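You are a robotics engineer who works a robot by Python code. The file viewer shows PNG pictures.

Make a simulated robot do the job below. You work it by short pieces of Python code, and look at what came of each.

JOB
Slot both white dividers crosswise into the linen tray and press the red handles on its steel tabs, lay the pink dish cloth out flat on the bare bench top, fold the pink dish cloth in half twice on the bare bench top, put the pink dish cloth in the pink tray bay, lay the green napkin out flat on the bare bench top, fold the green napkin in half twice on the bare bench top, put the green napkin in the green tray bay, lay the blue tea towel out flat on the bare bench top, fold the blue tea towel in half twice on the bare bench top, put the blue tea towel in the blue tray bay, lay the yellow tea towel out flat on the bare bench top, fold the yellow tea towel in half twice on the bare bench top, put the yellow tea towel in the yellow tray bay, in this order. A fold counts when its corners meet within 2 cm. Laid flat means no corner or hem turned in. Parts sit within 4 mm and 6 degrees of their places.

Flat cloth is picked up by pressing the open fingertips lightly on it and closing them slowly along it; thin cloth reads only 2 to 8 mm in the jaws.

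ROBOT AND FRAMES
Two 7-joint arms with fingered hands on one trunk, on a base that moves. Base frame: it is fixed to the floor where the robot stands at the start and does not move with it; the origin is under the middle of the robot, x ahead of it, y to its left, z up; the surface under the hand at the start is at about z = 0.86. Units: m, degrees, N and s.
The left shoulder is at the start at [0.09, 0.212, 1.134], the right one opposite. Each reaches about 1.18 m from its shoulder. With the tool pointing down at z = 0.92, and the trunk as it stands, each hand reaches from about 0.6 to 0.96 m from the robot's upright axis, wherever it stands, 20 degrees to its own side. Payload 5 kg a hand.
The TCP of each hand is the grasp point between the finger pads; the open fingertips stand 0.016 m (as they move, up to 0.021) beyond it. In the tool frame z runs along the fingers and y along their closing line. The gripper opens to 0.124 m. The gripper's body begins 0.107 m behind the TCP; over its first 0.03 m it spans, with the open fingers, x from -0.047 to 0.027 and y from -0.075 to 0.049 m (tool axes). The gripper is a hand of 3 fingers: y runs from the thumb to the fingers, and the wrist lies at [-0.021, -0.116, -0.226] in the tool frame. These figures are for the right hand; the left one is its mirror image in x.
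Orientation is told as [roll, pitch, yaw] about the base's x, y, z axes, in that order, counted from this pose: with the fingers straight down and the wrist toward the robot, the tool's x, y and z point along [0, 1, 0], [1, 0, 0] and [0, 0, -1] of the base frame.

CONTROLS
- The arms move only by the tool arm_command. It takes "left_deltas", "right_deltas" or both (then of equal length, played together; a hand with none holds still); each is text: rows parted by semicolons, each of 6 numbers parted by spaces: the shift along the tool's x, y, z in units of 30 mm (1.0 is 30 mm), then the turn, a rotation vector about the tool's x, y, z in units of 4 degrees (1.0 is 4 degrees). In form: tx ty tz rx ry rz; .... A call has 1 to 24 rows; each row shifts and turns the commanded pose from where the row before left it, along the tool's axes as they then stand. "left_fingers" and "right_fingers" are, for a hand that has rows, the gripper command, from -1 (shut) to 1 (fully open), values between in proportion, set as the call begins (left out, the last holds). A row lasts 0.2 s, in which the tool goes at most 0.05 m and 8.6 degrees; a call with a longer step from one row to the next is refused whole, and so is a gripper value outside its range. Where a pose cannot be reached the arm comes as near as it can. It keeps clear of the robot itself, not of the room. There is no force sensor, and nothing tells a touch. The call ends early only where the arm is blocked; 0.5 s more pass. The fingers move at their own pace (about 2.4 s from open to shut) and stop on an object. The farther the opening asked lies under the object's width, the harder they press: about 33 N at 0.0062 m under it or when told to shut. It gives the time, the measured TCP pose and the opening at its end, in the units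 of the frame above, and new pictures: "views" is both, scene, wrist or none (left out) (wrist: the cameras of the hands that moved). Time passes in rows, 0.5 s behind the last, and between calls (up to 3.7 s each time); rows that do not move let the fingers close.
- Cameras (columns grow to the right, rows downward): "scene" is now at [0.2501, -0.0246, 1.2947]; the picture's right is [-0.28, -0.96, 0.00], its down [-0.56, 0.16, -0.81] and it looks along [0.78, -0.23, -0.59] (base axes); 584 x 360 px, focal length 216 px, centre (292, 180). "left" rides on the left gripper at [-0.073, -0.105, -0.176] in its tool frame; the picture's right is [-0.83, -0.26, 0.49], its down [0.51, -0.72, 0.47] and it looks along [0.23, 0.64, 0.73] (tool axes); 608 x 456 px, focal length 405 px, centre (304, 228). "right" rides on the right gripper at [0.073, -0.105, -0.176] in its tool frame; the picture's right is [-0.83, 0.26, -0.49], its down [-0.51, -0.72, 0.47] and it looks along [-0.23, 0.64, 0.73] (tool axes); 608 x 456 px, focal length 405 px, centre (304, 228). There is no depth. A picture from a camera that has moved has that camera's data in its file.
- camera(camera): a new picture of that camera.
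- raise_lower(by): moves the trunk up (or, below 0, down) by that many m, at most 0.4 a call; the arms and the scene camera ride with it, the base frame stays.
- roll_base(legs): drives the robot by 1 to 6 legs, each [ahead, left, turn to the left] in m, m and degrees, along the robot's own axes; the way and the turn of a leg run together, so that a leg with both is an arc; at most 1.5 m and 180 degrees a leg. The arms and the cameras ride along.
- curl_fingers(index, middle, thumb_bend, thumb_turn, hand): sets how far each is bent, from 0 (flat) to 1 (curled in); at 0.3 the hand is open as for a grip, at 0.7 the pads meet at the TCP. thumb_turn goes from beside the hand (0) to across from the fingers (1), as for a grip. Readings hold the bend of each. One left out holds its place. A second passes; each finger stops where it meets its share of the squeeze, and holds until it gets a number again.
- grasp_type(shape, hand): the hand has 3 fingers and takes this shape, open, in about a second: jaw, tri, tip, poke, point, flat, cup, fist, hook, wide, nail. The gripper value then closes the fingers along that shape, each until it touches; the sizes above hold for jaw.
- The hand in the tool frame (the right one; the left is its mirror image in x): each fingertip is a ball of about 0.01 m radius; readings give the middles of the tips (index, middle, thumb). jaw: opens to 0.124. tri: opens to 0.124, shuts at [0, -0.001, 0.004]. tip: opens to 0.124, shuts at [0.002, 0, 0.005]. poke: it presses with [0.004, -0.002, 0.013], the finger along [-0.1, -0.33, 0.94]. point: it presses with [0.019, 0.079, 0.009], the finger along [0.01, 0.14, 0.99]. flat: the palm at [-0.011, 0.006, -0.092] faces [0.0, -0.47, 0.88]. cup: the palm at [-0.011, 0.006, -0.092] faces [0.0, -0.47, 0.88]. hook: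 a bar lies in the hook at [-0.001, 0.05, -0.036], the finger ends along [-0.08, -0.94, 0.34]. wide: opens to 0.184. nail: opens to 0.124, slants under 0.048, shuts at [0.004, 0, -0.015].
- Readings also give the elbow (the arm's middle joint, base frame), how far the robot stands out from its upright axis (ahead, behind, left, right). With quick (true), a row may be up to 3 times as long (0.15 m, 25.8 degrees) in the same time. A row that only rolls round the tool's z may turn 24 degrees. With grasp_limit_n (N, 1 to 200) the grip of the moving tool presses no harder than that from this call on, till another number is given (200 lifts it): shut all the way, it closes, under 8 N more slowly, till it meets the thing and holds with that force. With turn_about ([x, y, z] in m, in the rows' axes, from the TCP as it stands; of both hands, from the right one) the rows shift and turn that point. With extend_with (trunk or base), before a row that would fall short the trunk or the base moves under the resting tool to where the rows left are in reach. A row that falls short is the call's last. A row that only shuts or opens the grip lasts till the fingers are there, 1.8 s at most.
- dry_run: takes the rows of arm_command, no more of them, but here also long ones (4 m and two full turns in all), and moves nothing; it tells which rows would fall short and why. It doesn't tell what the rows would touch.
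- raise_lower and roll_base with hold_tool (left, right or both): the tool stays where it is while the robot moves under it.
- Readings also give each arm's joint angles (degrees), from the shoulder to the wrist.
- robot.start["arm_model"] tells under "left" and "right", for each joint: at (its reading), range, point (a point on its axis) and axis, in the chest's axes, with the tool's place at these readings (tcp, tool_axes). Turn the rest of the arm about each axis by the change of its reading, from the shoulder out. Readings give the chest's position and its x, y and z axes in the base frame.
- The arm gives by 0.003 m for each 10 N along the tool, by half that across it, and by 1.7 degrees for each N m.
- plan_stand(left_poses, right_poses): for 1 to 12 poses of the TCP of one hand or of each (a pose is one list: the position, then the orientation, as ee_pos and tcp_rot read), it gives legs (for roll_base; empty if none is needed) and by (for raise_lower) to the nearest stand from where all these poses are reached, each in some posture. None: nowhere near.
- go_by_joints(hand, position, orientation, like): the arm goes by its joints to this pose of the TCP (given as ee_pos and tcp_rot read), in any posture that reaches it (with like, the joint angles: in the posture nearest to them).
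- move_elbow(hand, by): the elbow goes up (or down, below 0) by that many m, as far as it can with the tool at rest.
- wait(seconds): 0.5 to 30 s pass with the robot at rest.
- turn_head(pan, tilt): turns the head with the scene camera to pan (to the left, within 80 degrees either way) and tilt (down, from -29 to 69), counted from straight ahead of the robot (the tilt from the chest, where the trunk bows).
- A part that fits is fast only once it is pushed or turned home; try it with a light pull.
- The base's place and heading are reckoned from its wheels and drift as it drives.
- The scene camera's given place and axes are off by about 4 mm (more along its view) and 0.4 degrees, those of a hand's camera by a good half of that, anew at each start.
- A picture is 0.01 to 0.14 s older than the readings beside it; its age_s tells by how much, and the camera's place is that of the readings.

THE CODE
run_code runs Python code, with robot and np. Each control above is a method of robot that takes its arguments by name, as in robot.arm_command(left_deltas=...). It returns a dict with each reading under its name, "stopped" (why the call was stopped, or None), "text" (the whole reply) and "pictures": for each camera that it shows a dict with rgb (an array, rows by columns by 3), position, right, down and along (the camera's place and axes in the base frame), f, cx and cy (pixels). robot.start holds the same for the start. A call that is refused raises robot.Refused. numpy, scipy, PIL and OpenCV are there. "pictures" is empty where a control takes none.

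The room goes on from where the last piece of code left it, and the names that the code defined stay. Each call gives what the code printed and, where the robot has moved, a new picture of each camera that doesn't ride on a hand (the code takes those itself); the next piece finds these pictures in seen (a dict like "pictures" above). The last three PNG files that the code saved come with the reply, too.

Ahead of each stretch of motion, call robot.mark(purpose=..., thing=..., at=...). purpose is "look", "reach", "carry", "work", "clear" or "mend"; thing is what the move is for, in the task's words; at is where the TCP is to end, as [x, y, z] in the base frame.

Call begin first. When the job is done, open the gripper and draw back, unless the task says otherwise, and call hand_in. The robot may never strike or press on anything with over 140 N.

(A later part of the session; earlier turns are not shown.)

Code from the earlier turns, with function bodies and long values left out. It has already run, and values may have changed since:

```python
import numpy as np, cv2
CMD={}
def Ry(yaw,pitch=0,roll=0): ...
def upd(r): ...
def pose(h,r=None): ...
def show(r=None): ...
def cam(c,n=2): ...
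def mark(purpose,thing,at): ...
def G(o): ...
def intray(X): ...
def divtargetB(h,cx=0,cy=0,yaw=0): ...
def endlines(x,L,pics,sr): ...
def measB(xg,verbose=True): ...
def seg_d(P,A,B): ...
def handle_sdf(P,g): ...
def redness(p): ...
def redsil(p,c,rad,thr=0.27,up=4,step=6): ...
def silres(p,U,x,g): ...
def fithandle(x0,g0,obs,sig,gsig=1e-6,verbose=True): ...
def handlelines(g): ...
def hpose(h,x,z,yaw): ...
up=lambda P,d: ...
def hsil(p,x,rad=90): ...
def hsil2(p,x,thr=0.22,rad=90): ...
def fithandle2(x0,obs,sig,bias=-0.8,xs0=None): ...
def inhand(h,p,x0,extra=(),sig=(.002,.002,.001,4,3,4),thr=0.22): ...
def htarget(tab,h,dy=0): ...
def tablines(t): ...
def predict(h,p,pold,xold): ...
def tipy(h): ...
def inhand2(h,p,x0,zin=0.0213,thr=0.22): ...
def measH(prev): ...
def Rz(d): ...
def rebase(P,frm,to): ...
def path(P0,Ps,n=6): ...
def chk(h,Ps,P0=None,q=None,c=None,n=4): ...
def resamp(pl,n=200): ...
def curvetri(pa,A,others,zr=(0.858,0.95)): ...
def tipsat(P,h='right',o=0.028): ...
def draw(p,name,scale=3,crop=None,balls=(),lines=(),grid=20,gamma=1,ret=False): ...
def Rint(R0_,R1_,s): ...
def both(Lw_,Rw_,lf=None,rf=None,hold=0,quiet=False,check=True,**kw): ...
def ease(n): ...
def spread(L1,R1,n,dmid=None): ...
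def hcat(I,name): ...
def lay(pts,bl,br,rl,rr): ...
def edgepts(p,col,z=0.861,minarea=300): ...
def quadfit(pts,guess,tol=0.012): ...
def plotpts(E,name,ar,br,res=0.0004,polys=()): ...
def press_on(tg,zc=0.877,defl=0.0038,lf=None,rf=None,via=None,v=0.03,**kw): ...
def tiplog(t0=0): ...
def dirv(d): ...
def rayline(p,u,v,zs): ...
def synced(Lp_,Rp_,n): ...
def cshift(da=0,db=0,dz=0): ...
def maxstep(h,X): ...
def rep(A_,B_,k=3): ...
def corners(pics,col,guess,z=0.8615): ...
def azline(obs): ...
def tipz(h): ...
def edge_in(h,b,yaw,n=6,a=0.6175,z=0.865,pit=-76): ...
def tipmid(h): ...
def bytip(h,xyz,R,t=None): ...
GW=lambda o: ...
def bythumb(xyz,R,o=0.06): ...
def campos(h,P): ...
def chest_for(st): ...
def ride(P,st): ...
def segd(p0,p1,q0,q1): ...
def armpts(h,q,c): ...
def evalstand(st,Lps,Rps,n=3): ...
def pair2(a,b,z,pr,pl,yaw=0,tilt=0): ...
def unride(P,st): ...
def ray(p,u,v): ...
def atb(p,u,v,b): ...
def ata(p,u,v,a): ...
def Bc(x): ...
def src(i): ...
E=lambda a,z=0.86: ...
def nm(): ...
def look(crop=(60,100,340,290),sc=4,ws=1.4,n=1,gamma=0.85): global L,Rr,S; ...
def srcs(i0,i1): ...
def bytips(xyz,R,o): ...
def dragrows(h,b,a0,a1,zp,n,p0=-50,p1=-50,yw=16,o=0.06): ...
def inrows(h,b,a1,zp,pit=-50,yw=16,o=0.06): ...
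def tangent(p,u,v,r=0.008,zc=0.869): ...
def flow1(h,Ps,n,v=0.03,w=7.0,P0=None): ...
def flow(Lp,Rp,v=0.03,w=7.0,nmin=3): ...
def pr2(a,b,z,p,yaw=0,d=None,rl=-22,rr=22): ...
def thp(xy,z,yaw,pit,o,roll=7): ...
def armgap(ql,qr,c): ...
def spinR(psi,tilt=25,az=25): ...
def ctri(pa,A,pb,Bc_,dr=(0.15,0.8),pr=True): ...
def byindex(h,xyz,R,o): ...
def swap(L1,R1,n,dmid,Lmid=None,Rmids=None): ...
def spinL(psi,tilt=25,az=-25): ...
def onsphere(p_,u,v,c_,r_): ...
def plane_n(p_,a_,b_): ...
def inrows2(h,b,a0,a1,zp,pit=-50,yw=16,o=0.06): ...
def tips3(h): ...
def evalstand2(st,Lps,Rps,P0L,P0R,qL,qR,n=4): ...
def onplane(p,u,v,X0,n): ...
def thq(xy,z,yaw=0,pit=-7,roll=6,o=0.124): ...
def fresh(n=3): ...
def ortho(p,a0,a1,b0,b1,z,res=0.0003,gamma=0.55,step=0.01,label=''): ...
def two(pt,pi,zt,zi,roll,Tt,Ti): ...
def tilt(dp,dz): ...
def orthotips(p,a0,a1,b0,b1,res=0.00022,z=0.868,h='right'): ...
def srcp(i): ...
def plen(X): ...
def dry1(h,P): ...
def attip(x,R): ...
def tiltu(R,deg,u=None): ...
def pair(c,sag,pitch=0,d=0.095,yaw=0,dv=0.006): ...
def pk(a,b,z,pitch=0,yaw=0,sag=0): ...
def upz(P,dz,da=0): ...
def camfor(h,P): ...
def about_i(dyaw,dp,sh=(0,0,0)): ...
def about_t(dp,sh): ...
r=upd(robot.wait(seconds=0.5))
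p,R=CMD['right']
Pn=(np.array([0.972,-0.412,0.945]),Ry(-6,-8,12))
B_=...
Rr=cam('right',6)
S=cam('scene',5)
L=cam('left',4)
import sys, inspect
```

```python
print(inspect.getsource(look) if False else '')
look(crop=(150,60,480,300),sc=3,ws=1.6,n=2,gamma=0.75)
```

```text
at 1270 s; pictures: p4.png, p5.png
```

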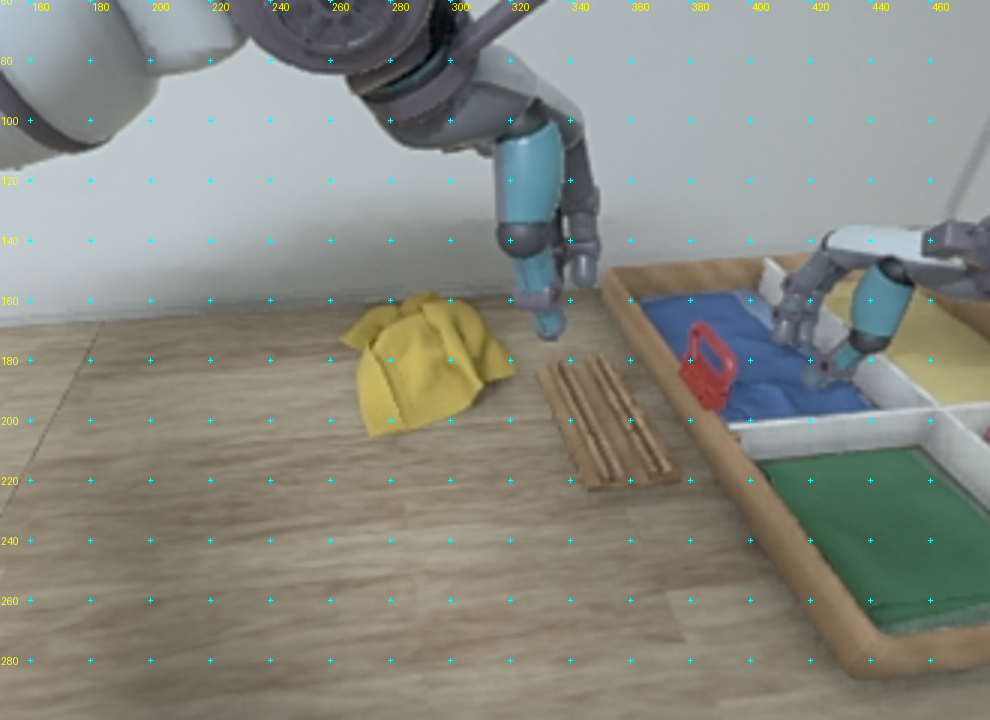

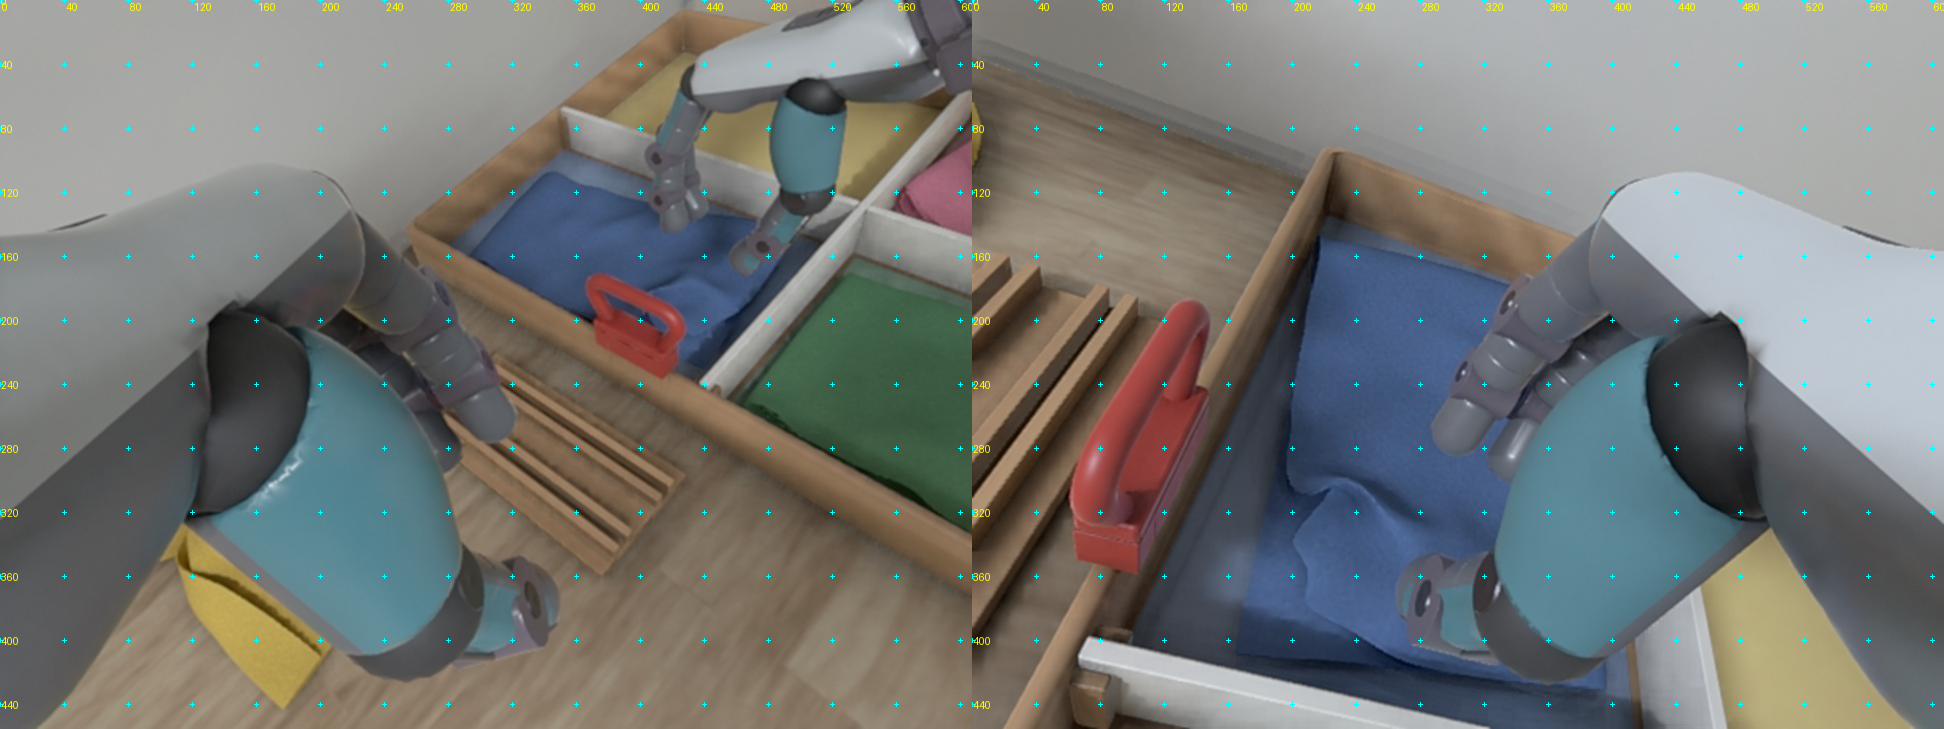

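```python
import os
print(os.getcwd())
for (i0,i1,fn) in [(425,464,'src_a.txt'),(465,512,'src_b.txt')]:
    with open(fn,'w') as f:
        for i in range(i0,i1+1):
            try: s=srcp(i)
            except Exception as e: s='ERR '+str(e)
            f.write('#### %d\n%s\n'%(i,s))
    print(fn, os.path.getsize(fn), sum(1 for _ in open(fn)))
print(os.path.abspath('src_a.txt'))
```

```text
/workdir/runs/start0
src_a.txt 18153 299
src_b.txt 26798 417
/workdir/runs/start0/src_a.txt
at 1270 s; pictures: none, as the robot has not moved
```

View /workdir/runs/start0/src_a.txt

```text
     1	#### 425
     2	def plane_n(p_,a_,b_): n_=np.cross(ray(p_,*a_),ray(p_,*b_)); return n_/np.linalg.norm(n_)
     3	Nb=[plane_n(R153,(185,397),(163,455)),plane_n(R154,(232.5,358),(200,426)),plane_n(R155,(279,350),(234,426))]
     4	Nu=[plane_n(R153,(185,397),(92,372)),plane_n(R154,(232.5,358),(116,319)),plane_n(R155,(279,350),(150,302))]
     5	for N in (Nb,Nu):
     6	    u_,s_,vt=np.linalg.svd(np.array(N)); print(np.round(vt[-1],3),np.round(s_,3))
     7	# family of right-angled solutions in view R154
     8	for az in (170,180,195,210,225,240):
     9	    h=np.array([np.cos(np.radians(az)),np.sin(np.radians(az)),0]); db=h+np.array([0,0,-(Nb[1]@h)/Nb[1][2]]); db/=np.linalg.norm(db)
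    10	    du=np.cross(Nu[1],db); du/=np.linalg.norm(du); du*=np.sign(du[2])
    11	    print(az,np.round(db,2),np.round(du,2),[round(float(np.degrees(np.arcsin(n_@db))),1) for n_ in Nb],[round(float(np.degrees(np.arcsin(n_@du))),1) for n_ in Nu])
    12	print(np.round((pin-C0)/np.linalg.norm(pin-C0),2))
    13	
    14	#### 426
    15	Rq=Ry(88,-2,76)
    16	_,B=flow(None,[(np.array([0.645,0.502,1.031]),Ry(83,-2,77)),(np.array([0.612,0.494,1.030]),Rq)],v=0.012,w=4); rep(None,B,10)
    17	r=both(None,B,hold=1)
    18	S=cam('scene',2); Rr=cam('right',3)
    19	hcat([draw(S,None,scale=5,crop=(140,110,270,260),gamma=0.55,grid=20,ret=True),draw(Rr,None,scale=3.3,crop=(120,200,420,456),gamma=0.45,grid=20,ret=True,balls=[np.r_[C0,0.002]])],nm())
    20	
    21	#### 427
    22	p,Rq=CMD['right']
    23	B=[(p+np.array([0.001,0.004,0])*s,Rq) for s in (0.6,1,1,1,1,1,1)]
    24	r=both(None,B,rf=-1,grasp_limit_n=12)
    25	S=cam('scene',2); Rr=cam('right',3); print(ST['r']['right_bend'])
    26	hcat([draw(S,None,scale=5,crop=(140,110,270,260),gamma=0.55,grid=20,ret=True),draw(Rr,None,scale=3.3,crop=(120,200,420,456),gamma=0.45,grid=20,ret=True)],nm())
    27	print(np.linalg.norm(np.mean(tipz('left'),0)-np.mean(tipz('right'),0)),np.linalg.norm(CMD['left'][0]-CMD['right'][0]))
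    28	L1=(np.array([0.65,0.665,1.17]),Ry(-10,5,-3)); R1=(np.array([0.65,0.35,1.17]),Ry(10,5,3))
    29	n=28
    30	A,B=spread(L1,R1,n,dmid=0.008)
    31	Ao=flow1('left',[(np.array([0.61,0.58,1.30]),Ry(-90,-8,0)),L1],n); A=[(a_[0],o_[1]) for a_,o_ in zip(A,Ao)]
    32	rep(A,B,7); print([round(float(np.linalg.norm(campos('left',x)-campos('right',y))),3) for x,y in zip(A,B)])
    33	
    34	#### 428
    35	for (a_,b_,z_) in ((0.72,0.50,1.36),(0.74,0.46,1.35),(0.72,0.44,1.33),(0.76,0.50,1.34)):
    36	    for psi,pit,rl in ((50,-8,5),(60,-8,0),(65,-8,-5)):
    37	        Ps=[(np.array([0.62,0.48,1.38]),Ry(-120,-12,5)),(np.array([0.68,0.5,1.38]),Ry(-30,-12,5)),(np.array([a_,b_,z_]),Ry(psi,pit,rl))]
    38	        oL=follow('left',path(CMD['left'],Ps,8))
    39	        C=np.array([a_+0.01,b_-0.065,z_-0.32])
    40	        oR=follow('right',path(CMD['right'],[(np.array([0.72,0.45,1.035]),Ry(62,-2,78)),(np.array([0.72,0.31,1.06]),Ry(10,-2,76)),(np.array([0.68,0.33,1.05]),Ry(-25,-2,76)),(C,Ry(-35,-2,76))],8))
    41	        print((a_,b_,z_),psi,round(float(oL[-1][1]),3),np.round(oL[-1][0]).astype(int).tolist(),'R',round(float(max(x[1] for x in oR)),3),np.round(oR[-1][0]).astype(int).tolist(),np.round(oR[-1][2],2))
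    42	
    43	#### 429
    44	mark('mend','blue tea towel',[0.76,0.43,1.02])
    45	p,Rq=CMD['right']
    46	B=[(p+[da,db,0],Ry(y_,-2,76)) for da,db,y_ in [(0,0,88),(0,0,88),(0.006,0,87),(0.022,-0.002,84),(0.045,-0.008,79),(0.07,-0.022,73)]]
    47	r=both(None,B,rf=G(0.036),quiet=True)
    48	Lp=[(np.array([0.60,0.48,1.365]),Ry(-120,-12,5)),(np.array([0.68,0.52,1.37]),Ry(-30,-14,5)),(np.array([0.76,0.50,1.345]),Ry(55,-8,3))]
    49	Rp=[(np.array([0.735,0.385,1.04]),Ry(48,-2,77)),(np.array([0.715,0.295,1.055]),Ry(8,-2,76)),(np.array([0.685,0.325,1.04]),Ry(-30,-2,76))]
    50	A,B=flow(Lp,Rp,w=7.6); print(len(A)); rep(A,B,10)
    51	print([round(float(np.linalg.norm((x[0]-y[0])[:2])),2) for x,y in zip(A,B)][::3])
    52	r=both(A,B,hold=1)
    53	
    54	#### 430
    55	S=cam('scene',1); Rr=cam('right',1)
    56	hcat([draw(S,None,scale=4.5,crop=(130,0,310,200),gamma=0.55,grid=20,ret=True),draw(Rr,None,scale=2,crop=(0,0,450,456),gamma=0.5,grid=40,ret=True)],nm())
    57	
    58	#### 431
    59	S=cam('scene',2); Rr=cam('right',2); L=cam('left',2); S156,R156=S,Rr
    60	hcat([draw(S,None,scale=10,crop=(180,110,240,195),gamma=0.5,grid=10,ret=True),draw(Rr,None,scale=5,crop=(100,270,280,456),gamma=0.4,grid=20,ret=True)],nm())
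    61	draw(L,nm(),scale=1.8,gamma=0.5,grid=40)
    62	pin=np.mean(tipz('left'),0)
    63	X,res=tri((S,226.5,161),(Rr,243,352)); print(np.round(X,3),res,np.linalg.norm(X-pin),np.round(proj(L,X)))
    64	
    65	#### 432
    66	C0,res=tri((S,226.6,161.6),(Rr,243.3,350.8)); print(np.round(C0,4),res)
    67	Hu=ctri(Rr,[(232,339),(220,331),(200,323),(178,313),(150,296)],S,[(226.7,161),(225.5,156),(222,149.5),(218,142),(214.5,134),(212,128),(208,115)])
    68	for s_,r_ in [((223,162.7),(237,355.3)),((216,162.4),(222,357.5)),((209,162.2),(210,372))]: print(tri((S,*s_),(Rr,*r_)))
    69	
    70	#### 433
    71	Rq=Ry(-24,-2,78)
    72	mark('reach','blue tea towel',[0.783,0.4455,1.015])
    73	_,B=flow(None,[(np.array([0.752,0.385,1.021]),Ry(-26,-2,77)),(np.array([0.771,0.42,1.016]),Rq),(np.array([0.783,0.4455,1.0145]),Rq)],v=0.018); rep(None,B,10)
    74	r=both(None,B,hold=1)
    75	S=cam('scene',2); Rr=cam('right',2)
    76	hcat([draw(S,None,scale=8,crop=(180,110,280,195),gamma=0.55,grid=20,ret=True,balls=tipz('right')),draw(Rr,None,scale=3.3,crop=(120,200,420,456),gamma=0.45,grid=20,ret=True,balls=[np.r_[C0,0.002]])],nm())
    77	
    78	#### 434
    79	p,Rq=CMD['right']
    80	r=both(None,[(p+np.array([0.001,0.002,-0.001])*s,Rq) for s in (0.6,1,1,1,1,1,1)],rf=-1,grasp_limit_n=12,quiet=True)
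    81	print(np.linalg.norm(np.mean(tipz('left'),0)-np.mean(tipz('right'),0)),np.linalg.norm(CMD['left'][0]-CMD['right'][0]),ST['r']['right_bend'])
    82	mark('work','blue tea towel',[0.65,0.353,1.17])
    83	L1=(np.array([0.65,0.677,1.17]),Ry(-10,5,-3)); R1=(np.array([0.65,0.353,1.17]),Ry(10,5,3))
    84	A,B=spread(L1,R1,19,dmid=0.010); rep(A,B,6)
    85	print(min(round(float(np.linalg.norm(campos('left',x)-campos('right',y))),3) for x,y in zip(A,B)))
    86	r=both(A,B,hold=1)
    87	look(crop=(40,40,340,270),sc=4.5,n=1)
    88	
    89	#### 435
    90	S=cam('scene',6); L=cam('left',6); Rr=cam('right',4); S157,L157,R157=S,L,Rr
    91	draw(S,nm(),scale=9,crop=(0,80,190,220),gamma=0.5,grid=20)
    92	draw(L,nm(),scale=5,crop=(270,210,608,420),gamma=0.45,grid=20)
    93	print(ST['r']['left_bend'],ST['r']['left_fingertips'])
    94	
    95	#### 436
    96	for R1 in [(np.array([0.73,0.30,1.42]),Ry(10,-6,-20)),(np.array([0.74,0.28,1.41]),Ry(15,-8,-20)),(np.array([0.74,0.30,1.41]),Ry(20,-8,-15))]:
    97	    L1=(np.array([0.725,R1[0][1]+0.045,R1[0][2]-0.34]),Ry(12,-2,-80))
    98	    A,B=spread(L1,R1,17,dmid=0.004); rep(A,B,20)
    99	
   100	#### 437
   101	R1=(np.array([0.735,0.30,1.42]),Ry(12,-6,-20)); L1=(np.array([0.725,0.345,1.078]),Ry(10,-2,-80))
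   102	A,B=spread(L1,R1,17,dmid=0.004)
   103	mark('mend','blue tea towel',R1[0])
   104	r=both(A,B,hold=1,quiet=True)
   105	S=cam('scene',1); L=cam('left',1)
   106	hcat([draw(S,None,scale=4.5,crop=(170,0,350,200),gamma=0.55,grid=20,ret=True),draw(L,None,scale=2,crop=(160,0,608,456),gamma=0.5,grid=40,ret=True)],nm())
   107	if r is not None:
   108	    r=both([L1]*5,None,lf=GW(0.036))
   109	
   110	#### 438
   111	S=cam('scene',1); L=cam('left',1)
   112	hcat([draw(S,None,scale=4,crop=(170,0,350,230),gamma=0.55,grid=20,ret=True),draw(L,None,scale=2,crop=(100,0,608,456),gamma=0.5,grid=40,ret=True)],nm())
   113	
   114	#### 439
   115	A,_=flow([(np.array([0.715,0.40,1.07]),Ry(10,-2,-80)),(np.array([0.70,0.455,1.04]),Ry(8,-2,-78))],None,v=0.02)
   116	r=both(A,None,hold=2)
   117	
   118	#### 440
   119	S=cam('scene',2); L=cam('left',2); Rr=cam('right',1)
   120	hcat([draw(S,None,scale=4,crop=(170,0,350,230),gamma=0.55,grid=20,ret=True),draw(L,None,scale=2,crop=(100,0,608,456),gamma=0.5,grid=40,ret=True)],nm())
   121	draw(Rr,nm(),scale=1.6,gamma=0.5,grid=40)
   122	
   123	#### 441
   124	S=cam('scene',1); L=cam('left',1); S158,L158=S,L
   125	hcat([draw(S,None,scale=4,crop=(220,0,330,230),gamma=0.5,grid=20,ret=True),draw(L,None,scale=2.5,crop=(260,100,608,456),gamma=0.45,grid=40,ret=True)],nm())
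   126	pin=np.mean(tipz('right'),0); print(np.round(pin,3))
   127	for u,v in [(292,187),(252,165),(291,97)]: print([np.round(ata(S,u,v,a),3).tolist() for a in (0.68,0.74,0.80)])
   128	for (a_,b_,z_) in ((0.73,0.30,1.41),(0.66,0.30,1.41),(0.66,0.40,1.41),(0.73,0.20,1.41)):
   129	    out=[]
   130	    for psi in (20,50,80,110,140,170):
   131	        best=None
   132	        for pit in (0,10,20,30,40):
   133	            Ps=[(np.array([a_,b_,z_]),Ry(p_,0,-20)) for p_ in np.arange(20,psi+1,30) if p_<=110]+[(np.array([a_,b_,z_]),Ry(psi,pit,-20))]
   134	            o_=follow('right',path(CMD['right'],Ps,3))
   135	            if o_[-1][1]<0.002: best=pit
   136	        out.append(best)
   137	    print((a_,b_,z_),out)
   138	
   139	#### 442
   140	d_=ray(L,340,338)
   141	for t in np.arange(0.26,0.44,0.02):
   142	    X=L['position']+t*d_; print(round(t,2),np.round(X,3),round(float(np.linalg.norm(X-pin)),3),np.round(proj(S,X)))
   143	Rr=cam('right',4); S=cam('scene',4); L=cam('left',3)
   144	draw(Rr,nm(),scale=5,crop=(0,270,340,456),gamma=0.45,grid=20)
   145	hcat([draw(S,None,scale=9,crop=(235,100,305,205),gamma=0.45,grid=10,ret=True),draw(L,None,scale=4,crop=(280,220,520,456),gamma=0.45,grid=40,ret=True)],nm())
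   146	
   147	#### 443
   148	_,B=flow(None,[(np.array([0.735,0.29,1.445]),Ry(97,-6,-20))],w=6.0); rep(None,B,20)
   149	mark('work','blue tea towel',B[-1][0])
   150	r=both(None,B,hold=3)
   151	
   152	#### 444
   153	S=cam('scene',1); L=cam('left',1)
   154	hcat([draw(S,None,scale=5,crop=(200,20,330,210),gamma=0.5,grid=20,ret=True),draw(L,None,scale=3,crop=(260,130,608,456),gamma=0.45,grid=20,ret=True)],nm())
   155	
   156	#### 445
   157	S=cam('scene',2); L=cam('left',2); S159,L159=S,L
   158	pin=np.mean(tipz('right'),0)
   159	C2,res=tri((S,274.5,163.6),(L,425,412.3)); print(np.round(C2,4),res,np.linalg.norm(C2-pin))
   160	print('C3',tri((S,283.5,184.5),(L,344,435)))
[300 lines total]
```

View /workdir/runs/start0/src_a.txt

```text
   160	print('C3',tri((S,283.5,184.5),(L,344,435)))
   161	print('up hem'); Hu=ctri(L,[(440,404),(460,391),(480,381),(520,372),(560,349)],S,[(274.5,163.6),(274.8,155),(276,145),(277,130),(278,110),(280,80)])
   162	print('bottom'); Hb=ctri(L,[(440,421),(453,435),(466,455)],S,[(274.5,163.6),(283,163.7),(291,164.5),(298,167),(306,167.6),(317.5,166.3)])
   163	print('back hem'); Hk=ctri(L,[(365,407),(385,384),(400,363),(430,326),(462,280),(500,246)],S,[(283.5,184.5),(272,174),(262,164),(252,150),(246,135),(243,118),(241,113)])
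   164	print('back bottom'); Hq=ctri(L,[(378,421),(390,408),(415,404)],S,[(283.5,184.5),(290,178),(295,171),(299,167)])
   165	hcat([draw(S,None,scale=9,crop=(235,100,325,195),gamma=0.45,grid=10,ret=True),draw(L,None,scale=4,crop=(330,250,580,456),gamma=0.45,grid=20,ret=True)],nm())
   166	
   167	#### 446
   168	o=0.032
   169	Lp=[byindex('left',x,Ry(y_,-2,-80),o) for x,y_ in [((0.684,0.40,1.047),14),((0.691,0.352,1.047),16),((0.702,0.326,1.047),16)]]
   170	A,_=flow(Lp,None,v=0.018); rep(A,None,20)
   171	mark('reach','blue tea towel',[0.681,0.292,1.038])
   172	r=both(A,None,lf=GW(o),hold=1)
   173	L=cam('left',2); S=cam('scene',3); print(np.round(tipz('left'),4).tolist())
   174	hcat([draw(S,None,scale=8,crop=(220,100,325,195),gamma=0.55,grid=10,ret=True),draw(L,None,scale=3.5,crop=(240,180,520,440),gamma=0.5,grid=20,ret=True,balls=[np.r_[C2,0.002]])],nm())
   175	
   176	#### 447
   177	A=[byindex('left',x,Ry(16,-2,-80),o) for x in [(0.696,0.329,1.049),(0.686,0.331,1.052),(0.677,0.330,1.055),(0.674,0.328,1.056),(0.674,0.328,1.056),(0.678,0.327,1.056),(0.688,0.327,1.055),(0.699,0.327,1.053),(0.706,0.326,1.052)]]
   178	r=both(A,None,hold=1)
   179	L=cam('left',2); S=cam('scene',3); print(np.round(tipz('left'),4).tolist())
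   180	hcat([draw(S,None,scale=8,crop=(220,100,325,195),gamma=0.55,grid=10,ret=True),draw(L,None,scale=3.5,crop=(240,180,520,440),gamma=0.5,grid=20,ret=True,balls=[np.r_[C2,0.002]])],nm())
   181	
   182	#### 448
   183	L=cam('left',2); S=cam('scene',2)
   184	Hu=ctri(L,[(290,308),(310,296),(340,279),(380,263)],S,[(272.2,163),(272.6,156),(273,148),(273.7,140),(274.5,125),(275.5,110)])
   185	hcat([draw(S,None,scale=8,crop=(245,130,325,195),gamma=0.55,grid=10,ret=True,lines=[Hu]),draw(L,None,scale=3.5,crop=(240,220,440,400),gamma=0.5,grid=20,ret=True,lines=[Hu])],nm())
   186	
   187	#### 449
   188	L=cam('left',1); S=cam('scene',1)
   189	Hu2=ctri(L,[(290,326),(310,315),(340,296),(380,279)],S,[(273.5,163),(273.8,156),(274,148),(274.7,140),(275.5,125),(276.5,110)])
   190	hcat([draw(S,None,scale=8,crop=(245,130,325,195),gamma=0.55,grid=10,ret=True,lines=[Hu2]),draw(L,None,scale=3.5,crop=(240,220,440,400),gamma=0.5,grid=20,ret=True,lines=[Hu,Hu2])],nm())
   191	
   192	#### 450
   193	A=[byindex('left',x,Ry(y_,-2,-80),o) for x,y_ in [((0.711,0.325,1.052),18),((0.716,0.320,1.051),20),((0.718,0.310,1.050),20),((0.717,0.299,1.049),16),((0.714,0.291,1.048),11),((0.712,0.288,1.048),8)]]
   194	r=both(A,None,hold=2)
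   195	L=cam('left',1); S=cam('scene',2); print(np.round(tipz('left'),4).tolist())
   196	hcat([draw(S,None,scale=8,crop=(220,100,325,195),gamma=0.55,grid=10,ret=True,balls=tipz('left')),draw(L,None,scale=3.5,crop=(240,180,520,440),gamma=0.5,grid=20,ret=True)],nm())
   197	
   198	#### 451
   199	A=[byindex('left',x,Ry(y_,-2,-80),o) for x,y_ in [((0.707,0.290,1.048),8),((0.699,0.294,1.048),8),((0.693,0.297,1.048),8),((0.691,0.298,1.048),8)]]
   200	r=both(A,None,hold=4)
   201	L=cam('left',1); S=cam('scene',2); print(np.round(tipz('left'),4).tolist())
   202	hcat([draw(S,None,scale=8,crop=(220,100,325,195),gamma=0.55,grid=10,ret=True,balls=tipz('left')),draw(L,None,scale=3.5,crop=(240,180,520,440),gamma=0.5,grid=20,ret=True)],nm())
   203	
   204	#### 452
   205	A=[byindex('left',x,Ry(y_,-2,-80),o) for x,y_ in [((0.684,0.301,1.049),6),((0.674,0.306,1.050),3),((0.665,0.311,1.051),0),((0.661,0.314,1.051),-2)]]
   206	r=both(A,None,hold=4)
   207	L=cam('left',1); S=cam('scene',2); print(np.round(tipz('left'),4).tolist())
   208	hcat([draw(S,None,scale=8,crop=(220,100,325,195),gamma=0.55,grid=10,ret=True,balls=tipz('left')),draw(L,None,scale=3,crop=(220,140,520,440),gamma=0.5,grid=20,ret=True)],nm())
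   209	
   210	#### 453
   211	p,Rq=CMD['left']
   212	r=both([(p+np.array([0.014,0.004,0.001])*s,Rq) for s in (0.3,0.7,1,1,1,1)],None,lf=-1,grasp_limit_n=12,quiet=True)
   213	d0=np.linalg.norm(np.mean(tipz('left'),0)-np.mean(tipz('right'),0)); print(d0,np.linalg.norm(CMD['left'][0]-CMD['right'][0]),ST['r']['left_bend'])
   214	mark('work','blue tea towel',[0.65,0.345,1.19])
   215	dd=0.40
   216	L1=(np.array([0.65,0.345+dd,1.19]),Ry(-10,5,-3)); R1=(np.array([0.65,0.345,1.19]),Ry(10,5,3))
   217	A,B=spread(L1,R1,21,dmid=0.012); rep(A,B,7)
   218	print(min(round(float(np.linalg.norm(campos('left',x)-campos('right',y))),3) for x,y in zip(A,B)))
   219	r=both(A,B,hold=1)
   220	look(crop=(0,40,340,300),sc=4,n=1)
   221	
   222	#### 454
   223	S=cam('scene',2); L=cam('left',2); Rr=cam('right',2)
   224	hcat([draw(L,None,scale=5,crop=(330,340,480,440),gamma=0.5,grid=20,ret=True),draw(Rr,None,scale=5,crop=(140,340,290,440),gamma=0.5,grid=20,ret=True)],nm())
   225	hcat([draw(S,None,scale=8,crop=(10,210,120,270),gamma=0.5,grid=10,ret=True),draw(S,None,scale=8,crop=(220,180,300,240),gamma=0.5,grid=10,ret=True)],nm())
   226	print(tri((S,277,211.5),(Rr,195,422)),tri((S,38,242),(L,391,426)),tri((S,52,254),(L,391,426)))
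   227	print(np.round(bp(Rr,195,422,0.862),3),np.round(bp(L,391,426,0.862),3))
   228	Ht=ctri(S,[(20,113),(60,119),(100,124),(140,125.5),(180,120),(220,103)],Rr,[(0,63),(100,140),(180,200),(250,252),(275,283)],dr=(0.3,0.7))
   229	
   230	#### 455
   231	mark('work','blue tea towel',[0.925,0.345,0.893])
   232	upd(robot.turn_head(pan=5,tilt=35.9))
   233	pr=[(0.622,1.185),(0.600,1.125),(0.660,1.046),(0.770,0.968),(0.867,0.917),(0.927,0.893)]
   234	pl=[(0.622,1.178),(0.600,1.116),(0.656,1.038),(0.762,0.964),(0.858,0.916),(0.917,0.893)]
   235	pit=[5,8,12,17,20,20]
   236	Lp=[(np.array([a,0.755,z]),Ry(-10,p,-3)) for (a,z),p in zip(pl,pit)]; Rp=[(np.array([a,0.343,z]),Ry(10,p,3)) for (a,z),p in zip(pr,pit)]
   237	A,B=synced(Lp,Rp,24); rep(A,B,6)
   238	r=both(A,B)
   239	look(crop=(100,100,440,300),sc=4,n=2)
   240	
   241	#### 456
   242	for u,v in [(182,214.3),(230,217.3),(290,219),(350,219.3)]: print(np.round(bp(S,u,v,0.861),4))
   243	print('edge',[np.round(bp(S,u,v,0.860),4).tolist() for u,v in [(150,223.5),(250,227.2),(348,231)]])
   244	print('far',[np.round(bp(L,u,v,0.864),3).tolist() for u,v in [(400,190),(500,110),(600,33)]],[np.round(bp(Rr,u,v,0.864),3).tolist() for u,v in [(200,205),(100,130),(0,57)]])
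   245	
   246	#### 457
   247	mark('clear','blue tea towel',[0.915,0.34,0.96])
   248	L0=np.array([0.921,0.757,0.894]); R0=np.array([0.927,0.3415,0.894])
   249	seq=[((0,0,0),18)]+[((0,0,0),16)]*4+[((0.003,0,0.004),15),((0.006,0,0.014),13),((0.006,0,0.030),9),((0.0,0,0.050),4),((-0.012,0,0.068),-1)]
   250	r=both([(L0+np.array(d),Ry(-10,p,-1)) for d,p in seq],[(R0+np.array(d),Ry(10,p,1)) for d,p in seq],lf=GW(0.095),rf=G(0.09))
   251	look(crop=(150,120,390,260),sc=6,n=2)
   252	
   253	#### 458
   254	S160,L160,R160=S,L,Rr
   255	Q=corners([S,L,Rr],'blue',[(0.66,0.778),(0.668,0.308),(0.95,0.315),(0.95,0.78)])
   256	print('far L',np.round(bp(L,316,330,0.8615),4),'far R',np.round(bp(Rr,292,325,0.8615),4))
   257	print('S',[np.round(bp(S,u,v,0.8615),4).tolist() for u,v in [(182.7,212.5),(349.3,218.7),(337,162.7),(218,159.7)]])
   258	print(tri((L,316,330),(S,218,159.7)),tri((Rr,292,325),(S,337,162.7)))
   259	print('diag',np.linalg.norm(Q[0]-Q[2]),np.linalg.norm(Q[1]-Q[3]))
   260	S=cam('scene',8); draw(S,nm(),scale=9,crop=(175,150,360,240),gamma=1.0,grid=0)
   261	srcs(330,337)
   262	
   263	#### 459
   264	BQ=np.array([(0.661,0.781),(0.669,0.3085),(0.965,0.319),(0.954,0.784)])
   265	o=0.06; bl,br=0.748,0.342
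   266	RL_,RR_=Ry(-16,-50),Ry(16,-50)
   267	Lp=[(np.array([0.77,0.757,0.975]),Ry(-13,-20)),bytips([0.664,bl,0.962],Ry(-16,-42),o),bytips([0.640,bl,0.886],RL_,o)]
   268	Rp=[(np.array([0.78,0.340,0.975]),Ry(13,-20)),bytips([0.670,br,0.962],Ry(16,-42),o),bytips([0.647,br,0.886],RR_,o)]
   269	A,B=synced(Lp,Rp,14); rep(A,B,7)
   270	print([np.round(tipsat(P,'left',o)[2][[0,2]],3).tolist() for P in A])
   271	mark('reach','blue tea towel',Rp[-1][0])
   272	r=both(A,B,lf=GW(o),rf=G(o))
   273	for h in ('left','right'): print(h,np.round(tipz(h),4).tolist())
   274	L=cam('left',3); Rr=cam('right',3); S=cam('scene',3)
   275	EL=[[(0.617,0.85,0.86),(0.627,0.25,0.86)],[(0.617,0.85,0.8315),(0.627,0.25,0.8315)]]
   276	hcat([draw(L,None,scale=2.3,crop=(240,60,608,456),gamma=0.7,grid=20,ret=True,lines=[[(0.6185,0.76,0.86),(0.6205,0.64,0.86)],[(0.6185,0.76,0.8315),(0.6205,0.64,0.8315)]]),draw(Rr,None,scale=2.3,crop=(0,60,368,456),gamma=0.7,grid=20,ret=True,lines=[[(0.6255,0.33,0.86),(0.6235,0.45,0.86)],[(0.6255,0.33,0.8315),(0.6235,0.45,0.8315)]])],nm())
   277	
   278	#### 460
   279	S=cam('scene',6)
   280	EL=[[(0.6165,0.85,0.86),(0.627,0.25,0.86)],[(0.6165,0.85,0.8315),(0.627,0.25,0.8315)]]
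   281	hcat([draw(S,None,scale=11,crop=(150,190,230,255),gamma=0.8,grid=10,ret=True,lines=EL,balls=tipz('left')),draw(S,None,scale=11,crop=(305,195,385,260),gamma=0.8,grid=10,ret=True,lines=EL,balls=tipz('right'))],nm())
   282	hcat([draw(S,None,scale=11,crop=(150,190,230,255),gamma=0.8,grid=10,ret=True),draw(S,None,scale=11,crop=(305,195,385,260),gamma=0.8,grid=10,ret=True)],nm())
   283	
   284	#### 461
   285	import time, inspect
   286	print(time.strftime('%H:%M:%S', time.gmtime()))
   287	print(srcs(318,345))
   288	#### 462
   289	print(srcs(318,326))
   290	print('-------------')
   291	for f in (inrows,dragrows,bytips,bythumb,tipsat,both,synced,rep,look,corners,draw,pr2,Ry):
   292	    try: print(inspect.getsource(f))
   293	    except Exception as e: print(f.__name__,e)
   294	#### 463
   295	print(srcs(345,360))
   296	#### 464
   297	show()
   298	look(crop=(100,100,460,320),sc=3.5,n=2)
   299	print(BQ)
[300 lines total]
```

View /workdir/runs/start0/src_b.txt

```text
     1	#### 465
     2	def inrows2(h,b,a0,a1,zp,pit=-50,yw=16,o=0.06):
     3	    s_=-1 if h=='left' else 1
     4	    return [bytips([a0+(a1-a0)*f,b,z],Ry(s_*yw,pit),o) for f,z in [(0.2,0.881),(0.5,0.879),(0.85,0.878),(1,0.875),(1,zp+0.001),(1,zp)]]
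     5	A=inrows2('left',bl,0.640,0.694,0.8675)+dragrows('left',bl,0.694,0.629,0.8672,9,-50,-55)
     6	B=inrows2('right',br,0.647,0.702,0.8675)+dragrows('right',br,0.702,0.637,0.8672,9,-50,-55)
     7	rep(A,B)
     8	mark('work','blue tea towel',B[-1][0])
     9	r=both(A,B)
    10	for h in ('left','right'): print(h,np.round(tipz(h),4).tolist())
    11	look(crop=(140,140,400,280),sc=4.5,n=2)
    12	Q=corners([S],'blue',[(0.596,0.781),(0.604,0.3085),(0.90,0.319),(0.889,0.784)])
    13	#### 466
    14	print(inspect.getsource(ctri))
    15	draw(L,nm(),scale=4,crop=(250,180,500,340),grid=20,gamma=0.8,lines=EL)
    16	draw(Rr,nm(),scale=4,crop=(130,180,380,340),grid=20,gamma=0.8,lines=EL)
    17	draw(S,nm(),scale=5,crop=(150,195,380,260),grid=10,gamma=0.8,lines=EL)
    18	#### 467
    19	hemS=[(172,231.8),(185,233),(200,234.2),(215,235),(240,235.7),(270,236),(300,237.4),(330,238.2),(345,238.6),(356,239)]
    20	ctri(L,[(280,298),(320,280.5),(360,262),(420,233.5),(480,198)],S,hemS)
    21	ctri(Rr,[(333,314),(300,294.5),(260,273),(200,239.5),(140,206)],S,hemS)
    22	print(np.round(bp(S,171,231.5,0.853),4))
    23	#### 468
    24	RL5,RR5=Ry(-16,-65),Ry(16,-65)
    25	RLs,RRs=Ry(-16,-55),Ry(16,-55)
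    26	seqL=[(0.5865,0.809,0.1),(0.591,0.816,0.45),(0.597,0.822,0.8),(0.601,0.826,1),(0.602,0.827,1)]
    27	seqR=[(0.5935,0.809,0.1),(0.599,0.816,0.45),(0.606,0.821,0.8),(0.610,0.824,1),(0.611,0.825,1)]
    28	A=[bythumb([a,0.762,z],Rint(RLs,RL5,f),0.06) for a,z,f in seqL]
    29	B=[bythumb([a,0.3295,z],Rint(RRs,RR5,f),0.06) for a,z,f in seqR]
    30	print(np.round(tipsat(CMD['left'],'left',0.06),4).tolist())
    31	print([np.round(tipsat(P,'left',0.06)[1][[0,2]],3).tolist() for P in A]); rep(A,B)
    32	mark('reach','blue tea towel',B[-1][0])
    33	r=both(A,B)
    34	for h in ('left','right'): print(h,np.round(tipz(h),4).tolist())
    35	look(crop=(140,140,400,280),sc=4.5,n=1)
    36	#### 469
    37	L0,R0=CMD['left'],CMD['right']
    38	sq=[(-0.001,0),(-0.002,0),(-0.004,0),(-0.006,0),(-0.007,0.001),(-0.008,0.002),(-0.008,0.003),(-0.008,0.004),(-0.008,0.005)]
    39	A=[(L0[0]+[da,0,dz],L0[1]) for da,dz in sq]
    40	B=[(R0[0]+[da,0,dz],R0[1]) for da,dz in sq]
    41	r=both(A,B,lf=-1,rf=-1,grasp_limit_n=12)
    42	for h in ('left','right'): print(h,np.round(tipz(h),4).tolist(),ST['r'][h+'_bend'])
    43	look(crop=(140,140,400,280),sc=4.5,n=2)
    44	#### 470
    45	def tips3(h): return [list(x) for x in tipz(h)]
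    46	hcat([draw(L,None,scale=5,crop=(260,260,420,380),grid=20,gamma=0.6,balls=tips3('left'),ret=True),draw(Rr,None,scale=5,crop=(200,260,360,380),grid=20,gamma=0.6,balls=tips3('right'),ret=True)],nm())
    47	Q=corners([S],'blue',[(0.596,0.781),(0.604,0.3085),(0.90,0.313),(0.889,0.785)])
    48	S3=cam('scene',4)
    49	hcat([draw(S3,None,scale=16,crop=(195,158,235,188),grid=5,ret=True),draw(S3,None,scale=16,crop=(320,158,360,188),grid=5,ret=True)],nm())
    50	#### 471
    51	BF=Q.copy()
    52	mark('work','blue tea towel',[0.864,0.336,0.902])
    53	pts=[(0.613,0.897),(0.657,0.937),(0.737,0.967),(0.807,0.943),(0.853,0.903)]
    54	pit=[-60,-42,-16,6,21]; fr=[0.1,0.3,0.6,0.85,1]
    55	bL0,bR0=CMD['left'][0][1],CMD['right'][0][1]; print(bL0,bR0)
    56	Lp=[(np.array([a,bL0+0.007*f,z]),Ry(-16+6*f,p,-9*f)) for (a,z),p,f in zip(pts,pit,fr)]
    57	Rp=[(np.array([a+0.008+0.003*f,bR0+0.0015*f,z]),Ry(16-6*f,p,9*f)) for (a,z),p,f in zip(pts,pit,fr)]
    58	A,B=synced(Lp,Rp,18); rep(A,B,6)
    59	print([np.round(tipsat(P,'left',0.002)[2][[0,2]],3).tolist() for P in A[:7]])
    60	r=both(A,B,lf=-1,rf=-1,grasp_limit_n=12)
    61	for h in ('left','right'): print(h,np.round(tipz(h),4).tolist(),ST['r'][h+'_bend'])
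    62	look(crop=(160,120,380,240),sc=6,n=2)
    63	#### 472
    64	print(src(338))
    65	print('bottom hem L',[np.round(bp(L,u,v,0.8625),4).tolist() for u,v in [(320,240),(400,185.5),(500,117),(600,47)]])
    66	print('bottom hem R',[np.round(bp(Rr,u,v,0.8625),4).tolist() for u,v in [(295,253),(200,191),(100,126),(10,67)]])
    67	hemS=[(213,163),(220,163.5),(250,164.3),(280,165.5),(310,166.5),(331,167)]
    68	ctri(L,[(340,290),(400,247),(500,177),(600,106)],S,hemS)
    69	ctri(Rr,[(270,303),(200,256),(100,191),(10,130)],S,hemS)
    70	print('fold line',[np.round(bp(S,u,v,0.862),4).tolist() for u,v in [(194,191.8),(240,195),(300,196.3),(345.5,197.2)]])
    71	print('side L',[np.round(bp(L,u,v,z),4).tolist() for u,v,z in [(302,360,0.885),(335,405,0.872),(362,452,0.867)]],'side R',[np.round(bp(Rr,u,v,z),4).tolist() for u,v,z in [(321,366,0.885),(290,405,0.872),(263,452,0.867)]])
    72	#### 473
    73	S3=cam('scene',4)
    74	hcat([draw(S3,None,scale=18,crop=(188,158,222,198),grid=5,ret=True),draw(S3,None,scale=18,crop=(322,160,356,200),grid=5,ret=True)],nm())
    75	hcat([draw(L,None,scale=3,crop=(260,260,560,456),grid=20,gamma=0.8,ret=True),draw(Rr,None,scale=3,crop=(60,260,360,456),grid=20,gamma=0.8,ret=True)],nm())
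    76	#### 474
    77	sideS=[(204.3,168),(204,172),(203.3,176),(202.5,179),(201,182),(199.5,184.3),(197.5,185.7),(195,186)]
    78	XL=ctri(L,[(301,357),(318,381),(336,408),(350,432),(363,455)],S3,sideS)
    79	print('atb',[np.round(atb(S3,u,v,0.7845),4).tolist() for u,v in sideS+[(193.2,188),(193.5,191.5)]])
    80	print('S crease',[tangent(S3,u,v,0.008,0.869).tolist() for u,v in [(195,191.9),(220,193.8),(325,196.4),(345,197.5)]])
    81	print('L crease',[tangent(L,u,v,0.008,0.869).tolist() for u,v in [(490,455),(559,413)]],'R',[tangent(Rr,u,v,0.008,0.869).tolist() for u,v in [(60,433),(96,455)]])
    82	#### 475
    83	bL,bR=CMD['left'][0][1],CMD['right'][0][1]
    84	A=[(np.array([a,bL,z]),Ry(-10,21,-9)) for a,z in [(0.860,0.902),(0.869,0.900),(0.873,0.899)]]
    85	B=[(np.array([a,bR,z]),Ry(10,21,9)) for a,z in [(0.871,0.902),(0.880,0.900),(0.8845,0.899)]]
    86	r=both(A,B,quiet=True)
    87	mark('clear','blue tea towel',[0.8845,bR,0.955])
    88	L0,R0=CMD['left'],CMD['right']
    89	seq=[((0,0,0),20),((0,0,0),19),((0,0,0),17),((0,0,0.001),15),((0,0,0.001),14),((0.002,0,0.004),13),((0.004,0,0.014),11),((0.004,0,0.032),8),((0.0,0,0.055),4)]
    90	r=both([(L0[0]+np.array(d),Ry(-10,p,-p*0.45)) for d,p in seq],[(R0[0]+np.array(d),Ry(10,p,p*0.45)) for d,p in seq],lf=GW(0.09),rf=G(0.09))
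    91	look(crop=(160,120,380,240),sc=6,n=2)
    92	Q1=corners([S,L,Rr],'blue',[(0.755,0.785),(0.76,0.31),(0.898,0.311),(0.892,0.785)],z=0.864)
    93	#### 476
    94	print(inspect.getsource(evalstand))
    95	for bm in (0.42,0.46,0.50):
    96	    Ws=[pr2(0.615,bm,0.868,-65),pr2(0.70,bm,0.99,-40),pr2(0.83,bm,1.06,-14),pr2(0.96,bm,1.0,8),pr2(1.06,bm,0.90,21)]
    97	    for st in [(-0.0145,0.42,0),(0.0,0.42,0),(0.04,0.42,0),(0.08,0.42,0)]:
    98	        print(bm,st,evalstand(st,[w[0] for w in Ws],[w[1] for w in Ws]))
    99	#### 477
   100	BQ1=Q1.copy(); ctr=Q1.mean(0); print(ctr)
   101	Rl=Ry(-89.3,0,0); T1=np.array([ctr[0]+0.003,ctr[1],0.872])
   102	P0=CMD['left']
   103	A=[(P0[0]*(1-s)+T1*s+[0,0,0.03*np.sin(np.pi*s**1.5)],Rint(P0[1],Rl,min(1,s*1.08))) for s in ease(15)]
   104	Rp=[(np.array([0.75,0.27,0.975]),Ry(5,-15,12)),(np.array([0.635,0.22,0.925]),Ry(0,-45,22))]
   105	_,B=synced(None,Rp,15); rep(A,B,5)
   106	print([round(float(np.linalg.norm(campos('left',x)-campos('right',y))),3) for x,y in zip(A,B)])
   107	mark('reach','blue tea towel',[T1[0],T1[1],0.852])
   108	r=both(A,B,lf=1,rf=G(0.06))
   109	print(np.round(tipz('left'),4).tolist())
   110	look(crop=(160,120,380,240),sc=5,n=1)
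   111	#### 478
   112	mark('work','blue tea towel',[0.853,0.485,0.85])
   113	P0=CMD['left']; zp=0.8495; p0=P0[0][:2].copy()
   114	A=[(np.r_[p0,0.859],P0[1]),(np.r_[p0,zp],P0[1])]
   115	for s in ease(20):
   116	    A.append((np.array([p0[0]+(0.853-p0[0])*min(1,s*1.3),p0[1]+(0.485-p0[1])*s**1.3,zp]),Ry(-89.3+90.8*s,0,0)))
   117	rep(A,None,6)
   118	r=both(A,None)
   119	print(np.round(tipz('left'),4).tolist())
   120	look(crop=(200,120,360,250),sc=6,n=2)
   121	Q2=corners([S,L,Rr],'blue',[(0.616,0.555),(0.618,0.408),(1.09,0.415),(1.09,0.562)],z=0.864)
   122	#### 479
   123	S3=cam('scene',4)
   124	draw(S3,nm(),scale=16,crop=(245,205,320,242),grid=5,lines=EL)
   125	print('near L',np.round(bp(S3,253.3,226,0.863),4),'near R',np.round(bp(S3,309.5,231.5,0.863),4),'far R',np.round(bp(L,304,22,0.872),4))
   126	print('left side',[np.round(bp(S3,u,v,0.864),4)[:2].tolist() for u,v in [(253.3,226),(260,207),(266,189),(274.5,159)]])
   127	print('right side',[np.round(bp(S3,u,v,0.866),4)[:2].tolist() for u,v in [(309.5,231.5),(311.5,205),(312,175),(311.7,152)]])
   128	#### 480
   129	mark('work','blue tea towel',[0.833,0.485,0.85])
   130	P0=CMD['left']
   131	A=[(P0[0]+np.array([-0.020*s,0.0,0]),Ry(1.5+2.2*s,0,0)) for s in (0.3,0.75,1.0,1.0)]
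   132	A+=[(A[-1][0]+[0,0,dz_],A[-1][1]) for dz_ in (0.008,0.025,0.05)]
   133	r=both(A,None,quiet=True)
   134	S3=cam('scene',4)
   135	draw(S3,nm(),scale=12,crop=(235,195,330,250),grid=5,lines=EL)
   136	Lp=[(np.array([0.735,0.51,0.96]),Ry(1,-18,-10)),(np.array([0.640,0.537,0.945]),Ry(0,-52,-20)),(np.array([0.597,0.54,0.91]),Ry(0,-66,-23)),bythumb([0.572,0.536,0.833],Ry(0,-67,-23))]
   137	Rp=[(np.array([0.62,0.30,0.92]),Ry(0,-54,22)),(np.array([0.600,0.38,0.90]),Ry(0,-61,22)),bythumb([0.574,0.430,0.833],RR6)]
   138	A,B=flow(Lp,Rp,v=0.025); print(len(A)); rep(A,B,5)
   139	for i,(P,Q_) in enumerate(zip(A,B)):
   140	    o=max(0.06,0.184-0.06*0.2*i); T=tipsat(P,'left',o); U=tipsat(Q_,'right',0.06); print(round(o,3),np.round(T[2],3),np.round(T[1],3),'|',np.round(U[2],3),np.round(U[1],3),round(float(np.linalg.norm(campos('left',P)-campos('right',Q_))),3))
   141	#### 481
   142	print('near L',np.round(bp(S3,256.8,233.5,0.858),4),'near R',np.round(bp(S3,313.2,237,0.861),4))
   143	A2=A+[bythumb([0.587,0.536,0.827],RL6),bythumb([0.601,0.536,0.827],RL6)]
   144	B2=B+[bythumb([0.589,0.431,0.828],RR6),bythumb([0.603,0.431,0.828],RR6)]
   145	mark('reach','blue tea towel',A2[-1][0])
   146	r=both(A2,B2,lf=GW(0.06))
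   147	for h in ('left','right'): print(h,np.round(tipz(h),4).tolist())
   148	look(crop=(220,170,350,270),sc=7,n=2)
   149	#### 482
   150	L0,R0=CMD['left'],CMD['right']
   151	A=[(L0[0]+[da,db,dz],L0[1]) for da,db,dz in [(0.005,-0.003,0),(0.005,-0.004,0.001),(0.004,-0.004,0.002),(0.002,-0.004,0.003),(0.0,-0.004,0.004),(-0.001,-0.004,0.004),(-0.001,-0.004,0.005),(-0.002,-0.004,0.006),(-0.002,-0.004,0.007)]]
   152	B=[(R0[0]+[da,0,dz],R0[1]) for da,dz in [(0.001,0),(0.001,0),(0.0,0),(-0.001,0),(-0.002,0.0),(-0.003,0.0),(-0.003,0.001),(-0.004,0.002),(-0.004,0.003)]]
   153	r=both(A,B,lf=-1,rf=-1,grasp_limit_n=12)
   154	for h in ('left','right'): print(h,np.round(tipz(h),4).tolist(),ST['r'][h+'_bend'])
   155	look(crop=(220,140,350,260),sc=7,n=2)
   156	Q2=corners([S],'blue',[(0.60,0.552),(0.597,0.408),(1.07,0.42),(1.07,0.567)],z=0.864)
   157	#### 483
   158	DB=CMD['left'][0][1]-CMD['right'][0][1]; bm=(CMD['left'][0][1]+CMD['right'][0][1])/2; print(DB,bm)
   159	Ws=[pr2(0.620,bm,0.905,-63),pr2(0.636,bm+0.001,0.975,-58),pr2(0.668,bm+0.002,1.052,-49),pr2(0.745,bm+0.004,1.075,-30),pr2(0.82,bm+0.007,1.05,-11),pr2(0.88,bm+0.010,1.0,4)]
   160	A,B=flow([w[0] for w in Ws],[w[1] for w in Ws],v=0.024); print(len(A)); rep(A,B,3)
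   161	mark('work','blue tea towel',[0.985,bm-0.04,0.902])
   162	r=both(A,B)
   163	look(crop=(220,100,370,240),sc=6,n=2)
   164	#### 484
   165	Ws=[pr2(0.622,bm,0.905,-64),pr2(0.655,bm+0.001,0.95,-58),pr2(0.683,bm+0.002,1.02,-42),pr2(0.695,bm+0.003,1.092,-27),pr2(0.75,bm+0.005,1.097,-17),pr2(0.812,bm+0.008,1.055,-6),pr2(0.88,bm+0.010,0.995,5)]
   166	A,B=flow([w[0] for w in Ws],[w[1] for w in Ws],v=0.024); print(len(A)); rep(A,B,3)
   167	print([np.round(P[0][[0,2]],3).tolist() for P in A])
   168	r=both(A,B)
   169	look(crop=(220,100,370,240),sc=6,n=2)
   170	#### 485
   171	print('far right corner',np.round(bp(L,395,198.5,0.866),4),'far edge L',np.round(bp(L,302,233.5,0.865),4),'right side',np.round(bp(L,441,268,0.865),4))
   172	print('far left corner',np.round(bp(Rr,202,203.5,0.865),4),'far edge R',np.round(bp(Rr,318,231,0.866),4),'left side',np.round(bp(Rr,173,271,0.864),4))
   173	print('crease',[tangent(S,u,v,0.01,0.871).tolist() for u,v in [(268,191),(290,191.5),(313.5,191.3)]])
   174	hcat([draw(L,None,scale=3,crop=(270,170,540,380),grid=20,gamma=0.8,ret=True),draw(Rr,None,scale=3,crop=(70,170,340,380),grid=20,gamma=0.8,ret=True)],nm())
   175	#### 486
   176	Ws=[pr2(0.935,0.4935,0.962,13,1.2),pr2(0.970,0.4955,0.925,20,2.2),pr2(0.987,0.496,0.904,23,2.6)]
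   177	A,B=flow([w[0] for w in Ws],[w[1] for w in Ws],v=0.022); print(len(A)); rep(A,B,3)
   178	r=both(A,B)
   179	look(crop=(230,110,350,210),sc=8,n=2)
   180	#### 487
   181	print('far edge',[np.round(bp(L,u,v,0.865),4).tolist() for u,v in [(323,256),(390,233),(458,209)]],[np.round(bp(Rr,u,v,0.865),4).tolist() for u,v in [(169,220),(235,240),(298,258)]])
   182	hemR=[(140,262),(160,274),(190,282),(220,291),(250,303),(275,310)]
   183	ctri(L,[(345,301),(375,294),(400,283),(440,271),(465,265)],Rr,hemR)
   184	print('crease',[tangent(S,u,v,0.01,0.871).tolist() for u,v in [(269.5,188),(290,188.8),(313,189.2)]])
   185	hcat([draw(L,None,scale=3,crop=(270,220,608,456),grid=20,gamma=0.8,ret=True),draw(Rr,None,scale=3,crop=(20,220,358,456),grid=20,gamma=0.8,ret=True)],nm())
   186	#### 488
   187	hemS=[(278,146.2),(283,146.1),(292,146.1),(301,146.3),(306,146.5)]
   188	ctri(L,[(345,301),(375,294),(400,283),(440,271),(465,265)],S,hemS)
   189	n_=nm(); print(n_)
   190	hcat([draw(L,None,scale=2.6,crop=(270,220,608,456),grid=20,gamma=0.8,ret=True),draw(Rr,None,scale=2.6,crop=(20,220,358,456),grid=20,gamma=0.8,ret=True)],n_)
   191	#### 489
   192	print('right side of top half')
   193	ctri(Rr,[(317.5,370),(316,390),(313,415),(307,452)],L,[(510,283),(519,300),(538,336),(560,382),(580,420),(597,455)])
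   194	print('bottom right',[np.round(bp(Rr,u,v,0.866),4).tolist() for u,v in [(331,373),(322,410),(311,454)]])
   195	print('left side')
   196	ctri(L,[(284.5,364),(293,388),(303,415),(315,454)],Rr,[(89,290),(92,305),(89,328),(75,365),(56,410),(36,455)])
   197	print('bottom left at far', 0.5703, 'at .9366',0.563)
   198	#### 490
   199	L0,R0=CMD['left'],CMD['right']
   200	A=[(L0[0]+np.array([0.017,0.001,-0.003])*s,Ry(2.6,23-2*s,-22)) for s in (0.35,0.8,1)]
[418 lines total]
```

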